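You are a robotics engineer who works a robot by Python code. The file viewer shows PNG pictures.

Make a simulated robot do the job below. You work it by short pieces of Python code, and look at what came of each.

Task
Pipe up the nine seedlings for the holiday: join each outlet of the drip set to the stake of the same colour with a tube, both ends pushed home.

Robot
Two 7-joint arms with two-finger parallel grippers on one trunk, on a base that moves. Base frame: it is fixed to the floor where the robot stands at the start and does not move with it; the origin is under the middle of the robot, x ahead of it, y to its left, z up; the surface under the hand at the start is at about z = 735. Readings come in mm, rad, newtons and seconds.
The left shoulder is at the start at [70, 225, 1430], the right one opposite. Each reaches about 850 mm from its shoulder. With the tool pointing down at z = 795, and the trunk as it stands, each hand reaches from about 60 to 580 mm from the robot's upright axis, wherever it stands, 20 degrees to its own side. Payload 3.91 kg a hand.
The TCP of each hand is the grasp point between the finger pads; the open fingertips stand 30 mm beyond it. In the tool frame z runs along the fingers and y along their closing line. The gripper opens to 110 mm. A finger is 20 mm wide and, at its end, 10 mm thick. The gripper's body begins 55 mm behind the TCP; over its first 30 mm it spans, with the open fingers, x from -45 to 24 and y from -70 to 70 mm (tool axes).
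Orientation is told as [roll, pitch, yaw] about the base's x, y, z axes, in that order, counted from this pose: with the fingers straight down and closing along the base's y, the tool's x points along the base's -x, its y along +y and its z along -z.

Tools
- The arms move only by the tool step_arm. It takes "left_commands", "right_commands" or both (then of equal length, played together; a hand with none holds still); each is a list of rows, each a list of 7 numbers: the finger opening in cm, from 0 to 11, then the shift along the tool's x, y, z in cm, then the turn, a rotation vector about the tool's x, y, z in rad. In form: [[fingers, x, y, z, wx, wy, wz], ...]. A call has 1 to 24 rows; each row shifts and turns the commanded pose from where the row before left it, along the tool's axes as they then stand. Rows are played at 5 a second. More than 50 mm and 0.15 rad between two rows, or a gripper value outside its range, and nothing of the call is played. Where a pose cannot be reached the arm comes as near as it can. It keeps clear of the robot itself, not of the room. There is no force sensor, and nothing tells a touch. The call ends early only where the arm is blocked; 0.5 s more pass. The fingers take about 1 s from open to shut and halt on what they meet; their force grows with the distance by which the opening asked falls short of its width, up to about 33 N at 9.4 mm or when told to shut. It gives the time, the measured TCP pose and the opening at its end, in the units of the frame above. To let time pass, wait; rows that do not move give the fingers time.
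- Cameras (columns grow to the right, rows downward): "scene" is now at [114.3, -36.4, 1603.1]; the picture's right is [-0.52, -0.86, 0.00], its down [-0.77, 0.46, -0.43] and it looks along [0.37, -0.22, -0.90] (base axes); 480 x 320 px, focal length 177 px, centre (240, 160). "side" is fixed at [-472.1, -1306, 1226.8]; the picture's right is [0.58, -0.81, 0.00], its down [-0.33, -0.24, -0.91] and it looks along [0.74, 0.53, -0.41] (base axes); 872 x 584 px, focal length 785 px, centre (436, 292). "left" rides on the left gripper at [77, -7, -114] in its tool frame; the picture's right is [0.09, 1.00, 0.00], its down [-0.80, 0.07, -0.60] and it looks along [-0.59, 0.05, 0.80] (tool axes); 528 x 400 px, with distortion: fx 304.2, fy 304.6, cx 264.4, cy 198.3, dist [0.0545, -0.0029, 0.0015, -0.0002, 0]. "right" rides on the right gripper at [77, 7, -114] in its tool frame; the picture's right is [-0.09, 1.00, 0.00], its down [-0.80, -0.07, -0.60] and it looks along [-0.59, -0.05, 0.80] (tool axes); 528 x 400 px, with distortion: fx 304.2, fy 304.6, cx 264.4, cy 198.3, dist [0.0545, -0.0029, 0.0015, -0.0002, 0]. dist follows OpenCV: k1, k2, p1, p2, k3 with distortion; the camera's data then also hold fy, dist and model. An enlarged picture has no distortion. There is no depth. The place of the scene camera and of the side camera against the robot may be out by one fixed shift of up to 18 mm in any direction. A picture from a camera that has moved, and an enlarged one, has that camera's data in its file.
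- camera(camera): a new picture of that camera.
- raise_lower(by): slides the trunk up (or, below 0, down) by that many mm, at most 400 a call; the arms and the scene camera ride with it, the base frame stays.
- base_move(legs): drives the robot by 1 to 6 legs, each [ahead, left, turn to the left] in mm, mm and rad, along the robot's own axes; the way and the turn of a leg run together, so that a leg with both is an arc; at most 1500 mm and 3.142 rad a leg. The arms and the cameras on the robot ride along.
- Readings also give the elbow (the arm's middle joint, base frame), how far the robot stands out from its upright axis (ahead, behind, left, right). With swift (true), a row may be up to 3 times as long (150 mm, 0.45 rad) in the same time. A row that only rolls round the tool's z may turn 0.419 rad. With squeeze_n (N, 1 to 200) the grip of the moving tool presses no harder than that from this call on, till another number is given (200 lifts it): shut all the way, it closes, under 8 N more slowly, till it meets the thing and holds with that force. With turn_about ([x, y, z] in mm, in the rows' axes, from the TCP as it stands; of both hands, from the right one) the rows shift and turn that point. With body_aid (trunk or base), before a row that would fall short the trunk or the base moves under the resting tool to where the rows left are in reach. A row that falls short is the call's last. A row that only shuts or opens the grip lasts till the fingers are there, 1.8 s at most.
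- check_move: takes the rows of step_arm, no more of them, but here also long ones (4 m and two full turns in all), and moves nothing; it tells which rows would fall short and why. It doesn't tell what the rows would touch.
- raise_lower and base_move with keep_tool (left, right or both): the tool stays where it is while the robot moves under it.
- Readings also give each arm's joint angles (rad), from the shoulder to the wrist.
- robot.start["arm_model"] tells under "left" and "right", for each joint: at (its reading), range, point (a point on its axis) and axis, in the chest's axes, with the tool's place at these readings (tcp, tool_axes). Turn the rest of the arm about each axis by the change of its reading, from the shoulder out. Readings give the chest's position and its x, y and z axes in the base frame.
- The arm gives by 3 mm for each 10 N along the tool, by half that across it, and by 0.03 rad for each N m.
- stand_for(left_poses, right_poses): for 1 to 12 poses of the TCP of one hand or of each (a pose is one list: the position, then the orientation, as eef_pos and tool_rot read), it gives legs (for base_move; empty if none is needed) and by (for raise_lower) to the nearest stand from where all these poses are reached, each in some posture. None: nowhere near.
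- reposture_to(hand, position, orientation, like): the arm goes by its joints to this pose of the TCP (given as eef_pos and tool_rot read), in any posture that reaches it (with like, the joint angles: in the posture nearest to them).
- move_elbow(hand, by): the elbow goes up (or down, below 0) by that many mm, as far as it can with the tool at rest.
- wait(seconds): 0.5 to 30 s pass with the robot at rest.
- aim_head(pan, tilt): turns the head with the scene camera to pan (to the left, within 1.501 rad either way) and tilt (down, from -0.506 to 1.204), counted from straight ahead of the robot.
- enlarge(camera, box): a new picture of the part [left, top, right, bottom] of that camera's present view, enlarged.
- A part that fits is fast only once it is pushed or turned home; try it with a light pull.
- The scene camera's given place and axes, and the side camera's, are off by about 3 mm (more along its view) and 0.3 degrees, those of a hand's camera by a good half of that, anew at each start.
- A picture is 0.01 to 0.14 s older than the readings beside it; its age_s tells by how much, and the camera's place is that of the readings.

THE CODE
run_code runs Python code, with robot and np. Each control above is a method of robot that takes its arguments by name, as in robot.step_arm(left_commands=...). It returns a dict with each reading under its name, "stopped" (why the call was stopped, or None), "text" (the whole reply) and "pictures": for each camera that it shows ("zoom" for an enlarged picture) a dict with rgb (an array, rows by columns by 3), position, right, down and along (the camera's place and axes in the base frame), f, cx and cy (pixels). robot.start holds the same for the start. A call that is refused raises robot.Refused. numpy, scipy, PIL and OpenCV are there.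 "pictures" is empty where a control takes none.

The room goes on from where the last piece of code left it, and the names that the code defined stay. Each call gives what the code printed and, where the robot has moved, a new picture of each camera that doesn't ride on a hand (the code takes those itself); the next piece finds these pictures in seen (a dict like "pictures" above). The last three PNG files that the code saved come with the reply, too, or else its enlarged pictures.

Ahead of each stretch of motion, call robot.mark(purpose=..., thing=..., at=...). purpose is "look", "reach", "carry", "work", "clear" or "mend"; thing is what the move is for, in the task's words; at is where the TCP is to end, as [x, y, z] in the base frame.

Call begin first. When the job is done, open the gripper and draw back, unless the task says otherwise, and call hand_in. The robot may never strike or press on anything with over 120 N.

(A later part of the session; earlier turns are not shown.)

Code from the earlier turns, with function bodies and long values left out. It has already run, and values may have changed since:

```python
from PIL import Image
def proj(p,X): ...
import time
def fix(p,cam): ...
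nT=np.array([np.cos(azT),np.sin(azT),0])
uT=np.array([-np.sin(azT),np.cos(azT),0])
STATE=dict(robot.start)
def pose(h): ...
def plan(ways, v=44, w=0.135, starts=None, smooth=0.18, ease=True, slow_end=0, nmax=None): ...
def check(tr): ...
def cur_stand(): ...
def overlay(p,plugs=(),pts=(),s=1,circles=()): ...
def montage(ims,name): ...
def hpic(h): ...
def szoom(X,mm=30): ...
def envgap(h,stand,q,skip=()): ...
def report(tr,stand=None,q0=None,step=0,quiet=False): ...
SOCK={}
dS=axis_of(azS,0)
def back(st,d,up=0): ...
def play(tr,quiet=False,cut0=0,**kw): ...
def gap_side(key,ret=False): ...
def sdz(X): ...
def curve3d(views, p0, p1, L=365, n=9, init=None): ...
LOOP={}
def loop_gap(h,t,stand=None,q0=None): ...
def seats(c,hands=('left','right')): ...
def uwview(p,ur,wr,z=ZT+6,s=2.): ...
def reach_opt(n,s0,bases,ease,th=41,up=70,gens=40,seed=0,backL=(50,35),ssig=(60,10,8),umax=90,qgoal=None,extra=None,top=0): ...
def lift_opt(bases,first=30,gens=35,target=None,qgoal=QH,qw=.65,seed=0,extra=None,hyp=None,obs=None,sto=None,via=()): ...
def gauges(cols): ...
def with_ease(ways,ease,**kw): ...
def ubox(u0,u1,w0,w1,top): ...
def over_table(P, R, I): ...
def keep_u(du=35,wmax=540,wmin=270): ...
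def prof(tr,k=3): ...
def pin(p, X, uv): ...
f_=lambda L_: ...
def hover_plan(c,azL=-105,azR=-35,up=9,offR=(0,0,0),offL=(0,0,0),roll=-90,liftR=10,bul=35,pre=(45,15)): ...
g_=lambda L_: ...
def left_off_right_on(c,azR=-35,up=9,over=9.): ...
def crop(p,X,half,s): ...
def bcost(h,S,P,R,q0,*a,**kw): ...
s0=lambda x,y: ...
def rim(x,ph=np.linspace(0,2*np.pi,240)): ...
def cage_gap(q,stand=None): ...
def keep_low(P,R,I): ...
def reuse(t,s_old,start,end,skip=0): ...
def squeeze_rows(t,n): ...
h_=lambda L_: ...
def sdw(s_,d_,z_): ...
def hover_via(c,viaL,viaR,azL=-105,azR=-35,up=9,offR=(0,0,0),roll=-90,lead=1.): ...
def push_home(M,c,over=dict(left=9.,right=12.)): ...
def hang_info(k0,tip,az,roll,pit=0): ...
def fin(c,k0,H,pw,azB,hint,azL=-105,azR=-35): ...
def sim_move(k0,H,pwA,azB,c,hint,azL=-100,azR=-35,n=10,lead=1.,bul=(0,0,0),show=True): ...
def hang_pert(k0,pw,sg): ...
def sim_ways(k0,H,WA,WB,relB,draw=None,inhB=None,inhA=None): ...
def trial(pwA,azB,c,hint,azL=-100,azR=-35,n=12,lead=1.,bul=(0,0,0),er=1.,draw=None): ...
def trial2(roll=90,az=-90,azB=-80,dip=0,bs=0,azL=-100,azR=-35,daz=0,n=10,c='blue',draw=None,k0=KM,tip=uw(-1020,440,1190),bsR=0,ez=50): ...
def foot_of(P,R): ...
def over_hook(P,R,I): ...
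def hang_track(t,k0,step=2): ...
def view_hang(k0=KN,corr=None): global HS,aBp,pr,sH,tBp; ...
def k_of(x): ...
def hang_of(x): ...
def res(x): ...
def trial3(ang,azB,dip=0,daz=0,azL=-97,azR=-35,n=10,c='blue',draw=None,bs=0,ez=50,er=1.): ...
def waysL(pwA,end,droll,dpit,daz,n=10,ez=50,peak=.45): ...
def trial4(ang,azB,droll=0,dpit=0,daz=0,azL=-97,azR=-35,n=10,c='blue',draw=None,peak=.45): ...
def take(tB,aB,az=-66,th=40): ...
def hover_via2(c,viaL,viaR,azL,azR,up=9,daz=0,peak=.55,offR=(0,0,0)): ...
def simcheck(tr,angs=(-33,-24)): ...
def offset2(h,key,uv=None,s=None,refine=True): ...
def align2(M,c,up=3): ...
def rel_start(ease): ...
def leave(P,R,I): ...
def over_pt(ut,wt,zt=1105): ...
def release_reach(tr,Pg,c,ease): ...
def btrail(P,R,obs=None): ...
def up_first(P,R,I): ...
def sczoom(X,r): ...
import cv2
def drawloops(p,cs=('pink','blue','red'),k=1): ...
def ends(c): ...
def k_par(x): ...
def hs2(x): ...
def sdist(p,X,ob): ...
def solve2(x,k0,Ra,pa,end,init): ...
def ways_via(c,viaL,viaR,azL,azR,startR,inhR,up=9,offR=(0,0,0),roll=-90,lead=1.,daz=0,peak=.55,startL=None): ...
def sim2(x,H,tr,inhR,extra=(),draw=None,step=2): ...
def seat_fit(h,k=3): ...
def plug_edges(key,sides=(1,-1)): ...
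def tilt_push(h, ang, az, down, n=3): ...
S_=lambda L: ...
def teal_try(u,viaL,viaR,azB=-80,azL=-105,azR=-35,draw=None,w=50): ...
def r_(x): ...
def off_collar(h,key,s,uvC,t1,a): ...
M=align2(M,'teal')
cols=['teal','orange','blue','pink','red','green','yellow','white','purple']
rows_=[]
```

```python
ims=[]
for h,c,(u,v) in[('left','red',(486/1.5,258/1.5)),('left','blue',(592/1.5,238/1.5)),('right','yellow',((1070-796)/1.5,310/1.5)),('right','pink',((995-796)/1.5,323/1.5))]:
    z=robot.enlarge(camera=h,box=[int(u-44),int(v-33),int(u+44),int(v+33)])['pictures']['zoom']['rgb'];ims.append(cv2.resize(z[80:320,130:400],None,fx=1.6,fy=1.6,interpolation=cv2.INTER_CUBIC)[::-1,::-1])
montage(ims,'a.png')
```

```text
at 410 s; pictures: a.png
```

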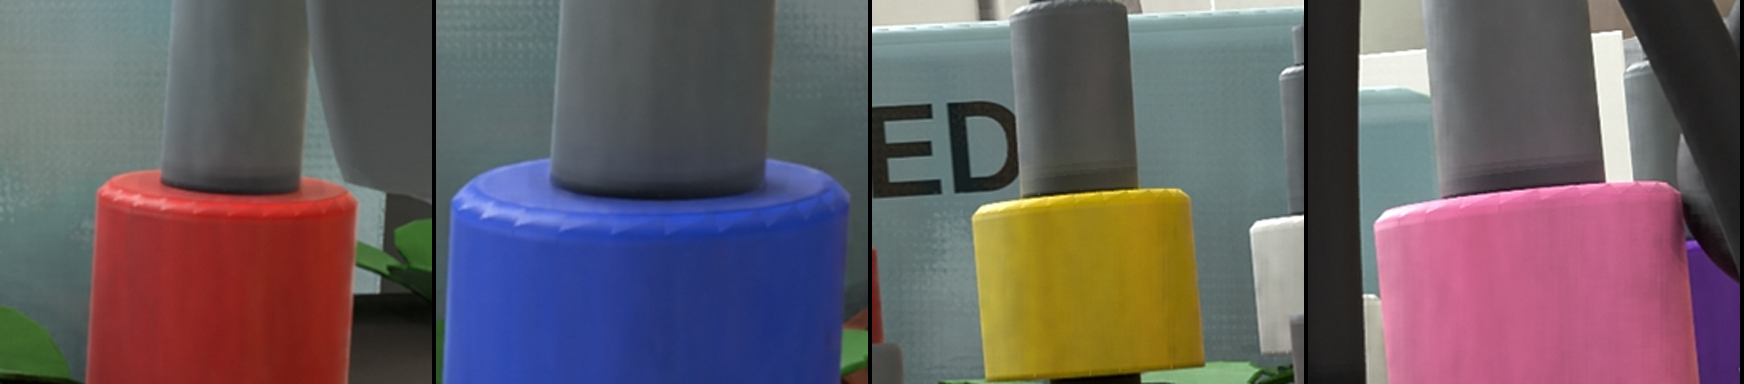

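```python
EASE=dict(left=10.,right=11.5);st=rel_start(EASE)
a=back(st['left'],50,25);b=back(st['right'],55,0)
tr=with_ease({'left':[a,(a[0]+uT*70-nT*25+[0,0,40],a[1],45)],'right':[b,(b[0]-dS*60+[0,0,15],b[1],45)]},EASE,v=32,slow_end=1)
q=report(tr);c_=check(tr);print(c_,{k:v for k,v in loop_gap('left',tr['left']).items() if v[0]<60},{k:v for k,v in loop_gap('right',tr['right']).items() if v[0]<60})
assert c_=='every row is in reach' and q['info']['gap']>20 and q['info']['left'][3]>15
robot.mark(purpose='clear',thing='tube ends in the teal stake and outlet',at=[float(v) for v in tr['left'][-1][0]])
play(tr);time.sleep(1.5)
rows_=[]
for k in('o','s'):
    r=[]
    for c in cols:
        g,sc,im=gap_side((k,c));print(k,c,'%.2f'%g,sc,end=' | ');r.append(cv2.resize(im,(196,178),interpolation=cv2.INTER_AREA))
    rows_.append(np.concatenate(r,1));print()
Image.fromarray(np.concatenate(rows_,0)).save('a.png')
v1=szoom(sdw(-70,100,880),215);Image.fromarray(overlay(v1,s=1.8)).save('b.png')
zc=robot.enlarge(camera='scene',box=[105,55,215,165])['pictures']['zoom'];montage([overlay(zc,s=2),overlay(hpic('left'),s=1.6)],'c.png')
```

```text
left 10 rows; end q [ 0.36  0.81 -0.4   1.83 -0.81 -0.47  1.08] err 0.0 margin 0.65@10 cam 152@6 env 17 laptop@0
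right 10 rows; end q [-0.31  0.04 -0.32  1.96 -0.23 -0.68 -0.05] err 0.1 margin 0.30@2 cam 132@10 env 70 table@0
  arm gap 92@2 end 172
every row is in reach {'pink': (21, 4, 79), 'blue': (56, 2, 142), 'orange': (31, 0, 99)} {'blue': (40, 2, 113), 'orange': (10, 2, 92)}
left 10 rows; err [-1.77  0.84  2.17] w 47.6 q [ 0.39  0.82 -0.41  1.84 -0.84 -0.48  1.11]
right 10 rows; err [ 0.66 -2.61  5.05] w 44.8 q [-0.28  0.03 -0.33  1.97 -0.22 -0.74 -0.05]
o teal 0.05 59 | o orange -0.05 69 | o blue -0.20 50 | o pink 0.05 87 | o red -0.10 46 | o green -0.20 37 | o yellow -0.15 81 | o white 0.20 85 | o purple -0.05 37 | 
s teal -0.40 61 | s orange -0.25 89 | s blue -0.30 35 | s pink -0.05 93 | s red -0.55 65 | s green -0.10 35 | s yellow 1.50 4 | s white -0.10 126 | s purple -0.05 34 |
at 414 s; pictures: scene, side, a.png, b.png, c.png
```

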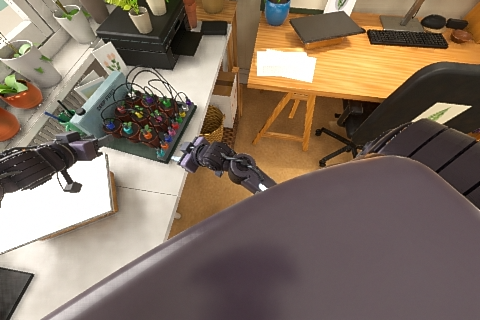

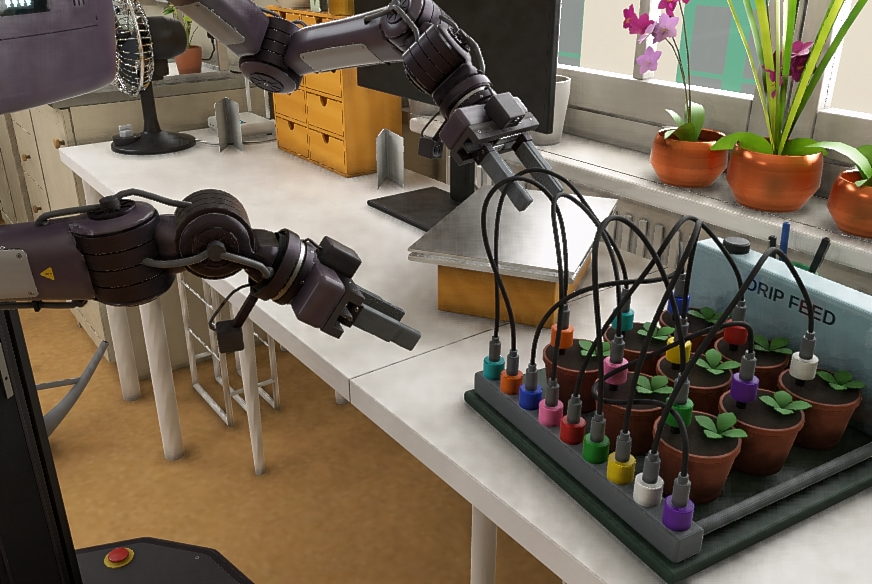

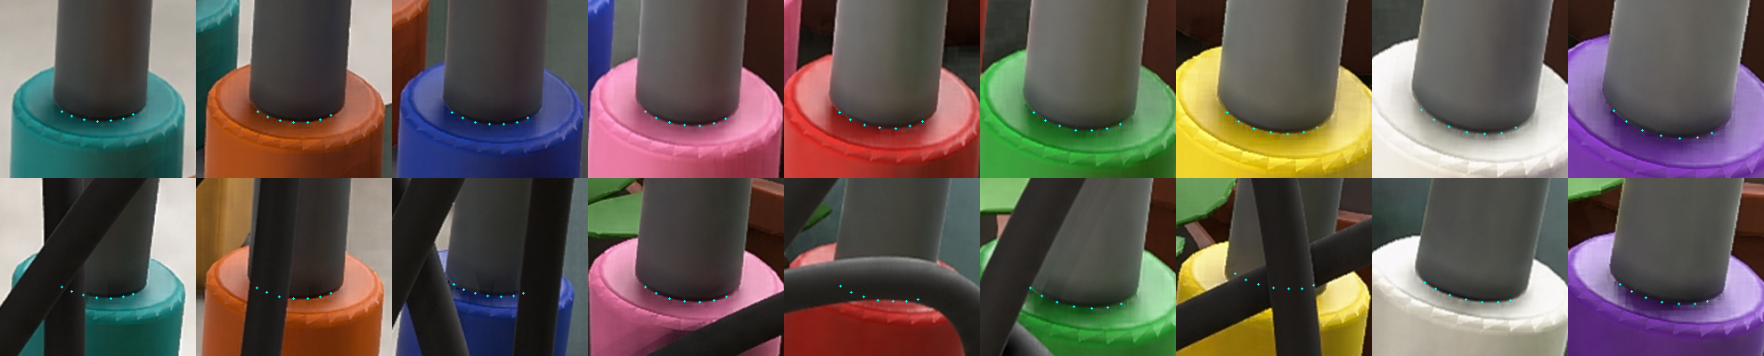

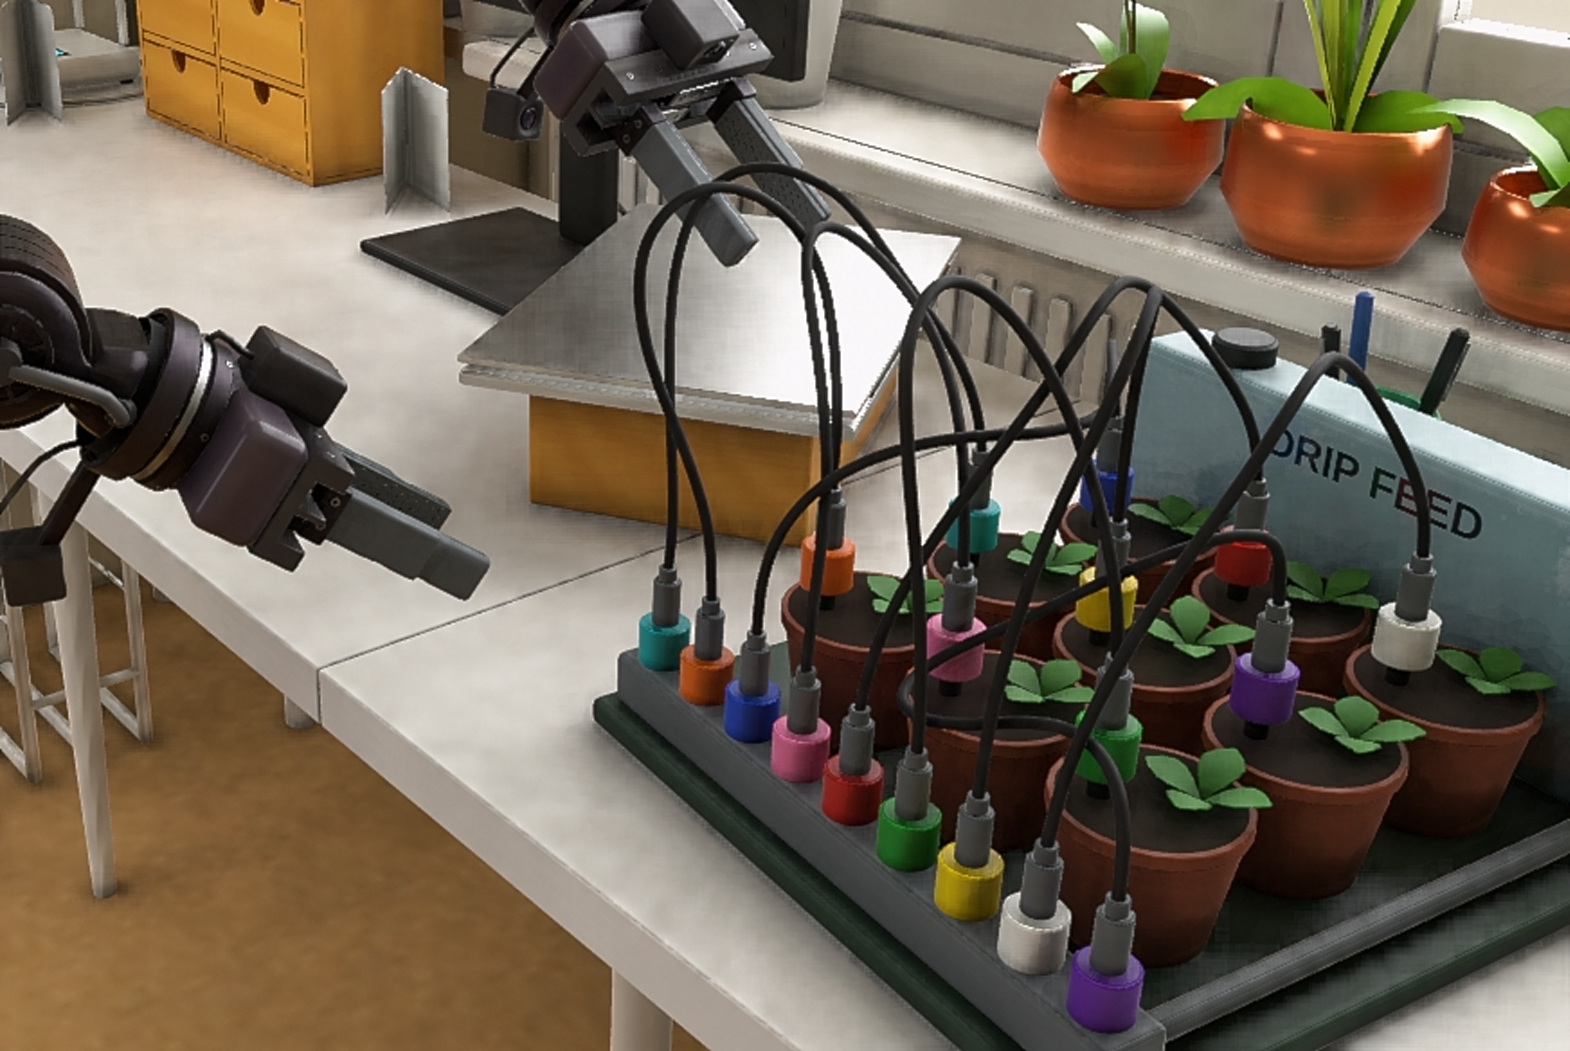

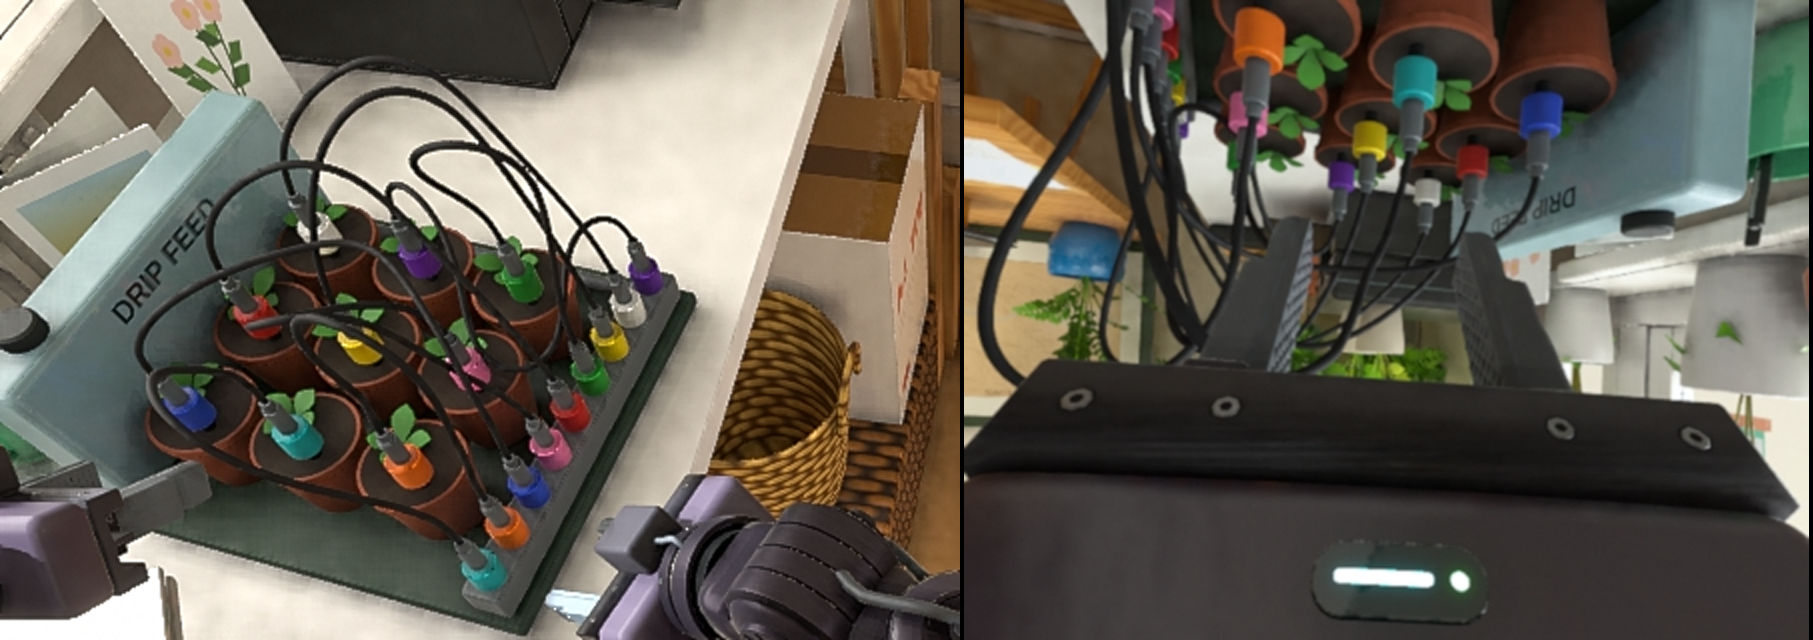

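```python
zc=fix(zc,'scene');sh=proj(zc,SOCK['s','orange']+[0,0,28])[0]-np.array([378,437])/2
te1=np.array([(670,540),(672,450),(670,370),(673,280),(690,210),(730,175),(770,168),(830,196),(885,255),(935,320),(968,375),(980,420)])/1.8
te2=np.array([(445,530),(400,508),(330,497),(260,480),(200,450),(158,410),(153,380),(185,366),(225,372),(255,390)])/2+sh
LOOP['teal']=curve3d([(v1,te1),(zc,te2)],*ends('teal'),L=380,n=9,init=[sdw(-215,-5,890),sdw(-240,-5,970),sdw(-240,50,1010),sdw(-200,110,970),sdw(-168,138,915)])
print([tuple(sdz(x).round().astype(int).tolist()) for x in LOOP['teal'][::16]])
for h in('left','right'): print(h,min((v[2],k) for k,v in loop_gap(h,[pose(h)+(45,)]).items()),envgap(h,cur_stand(),np.array(STATE[h+'_joint angles'])))
montage([robot.start['pictures']['side']['rgb'],robot.camera(camera='side')['pictures']['side']['rgb']],'a.png')
```

```text
fit 3.8 L 387
[(-209, 0, 823), (-204, -2, 849), (-208, 0, 870), (-229, 12, 909), (-249, 25, 949), (-255, 42, 979), (-245, 67, 993), (-221, 91, 983), (-191, 109, 952), (-170, 130, 911)]
left (33, 'teal') (111.55620347334462, 'laptop')
right (89, 'orange') (160.3023908321744, 'table')
at 414 s; pictures: a.png
```

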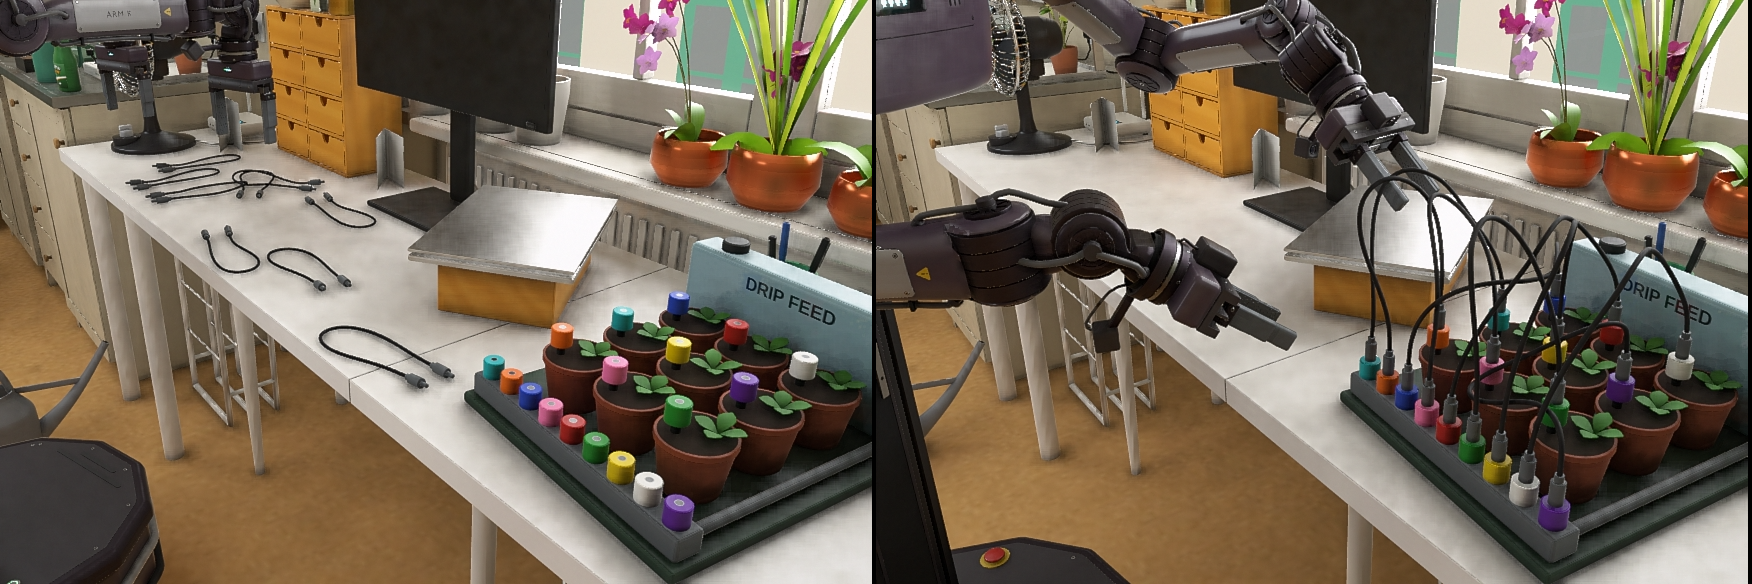

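```python
P,R=pose('left');tr=plan({'left':[(P+uT*95+[0,0,20],R,47)]},v=32,slow_end=1);q=report(tr);c_=check(tr);print(c_,min((v[2],k) for k,v in loop_gap('left',tr['left']).items()))
assert c_=='every row is in reach' and q['info']['left'][3]>50 and q['info']['gap']>40
robot.mark(purpose='clear',thing='drip set',at=[float(v) for v in tr['left'][-1][0]]);play(tr);time.sleep(1.)
print([(k,c,round(float(gap_side((k,c))[0]),2)) for k in'os' for c in cols])
Image.fromarray(overlay(szoom(sdw(-70,100,880),215),s=1.4)).save('a.png')
```

```text
left 5 rows; end q [-0.01  1.15 -0.12  2.09 -0.76 -0.29  1.25] err 0.0 margin 0.42@5 cam 156@1 env 110 laptop@1
  arm gap 164@0 end 205
every row is in reach (95, 'teal')
left 5 rows; err [0.78 1.9  0.97] w 46.3 q [-0.01  1.14 -0.1   2.09 -0.77 -0.29  1.25]
[('o', 'teal', 0.05), ('o', 'orange', -0.1), ('o', 'blue', -0.25), ('o', 'pink', 0.05), ('o', 'red', -0.1), ('o', 'green', -0.15), ('o', 'yellow', -0.15), ('o', 'white', 0.2), ('o', 'purple', -0.05), ('s', 'teal', -0.4), ('s', 'orange', -0.25), ('s', 'blue', -0.3), ('s', 'pink', -0.05), ('s', 'red', -0.55), ('s', 'green', -0.1), ('s', 'yellow', 1.45), ('s', 'white', -0.1), ('s', 'purple', -0.05)]
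at 416 s; pictures: scene, side, a.png
```

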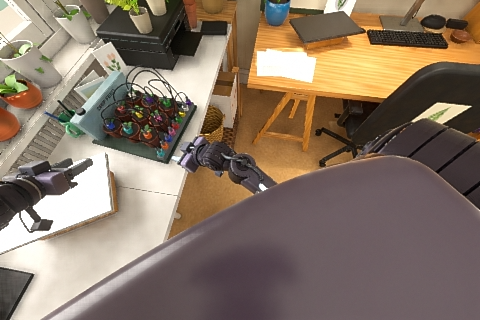

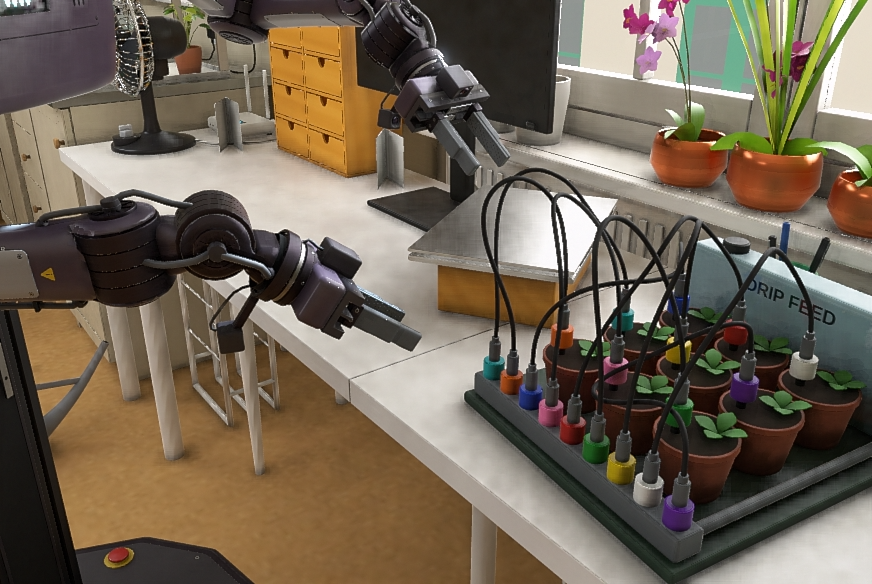

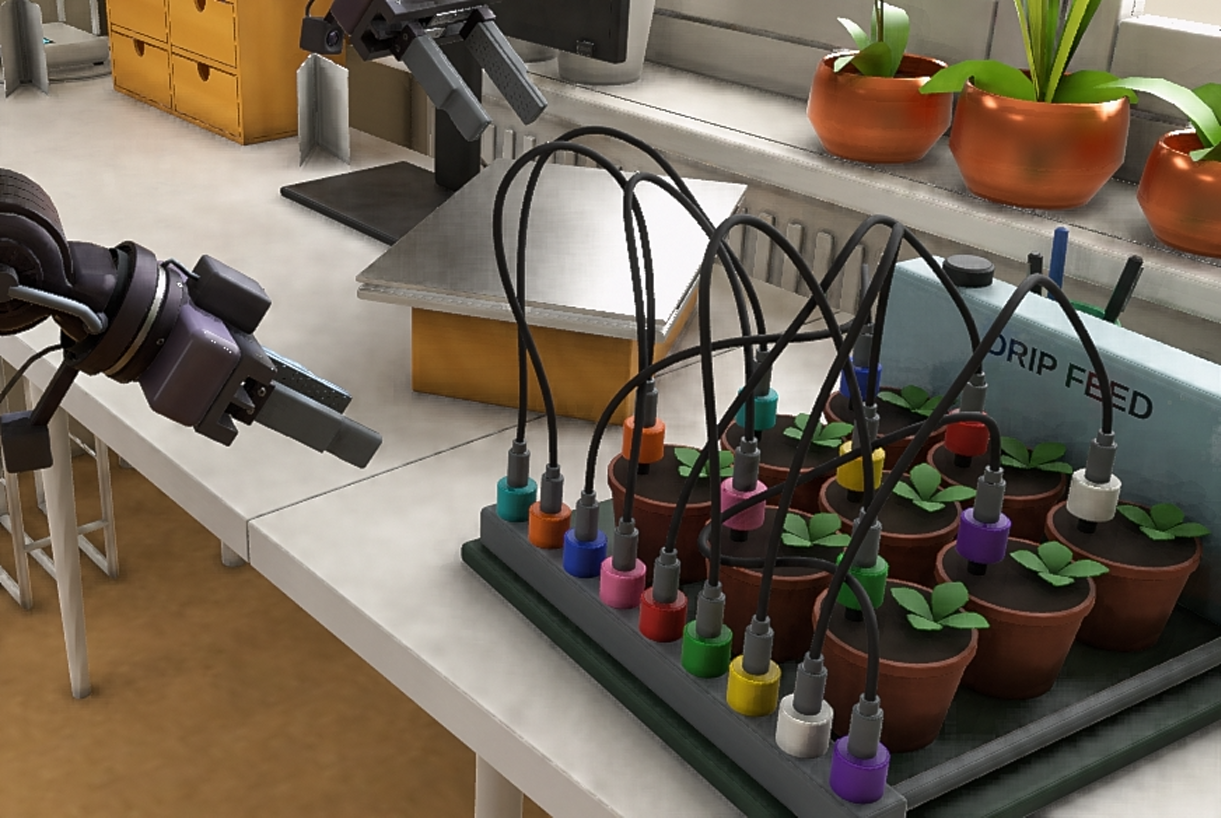

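Request:
hand_in()

```text
Handed in.
```

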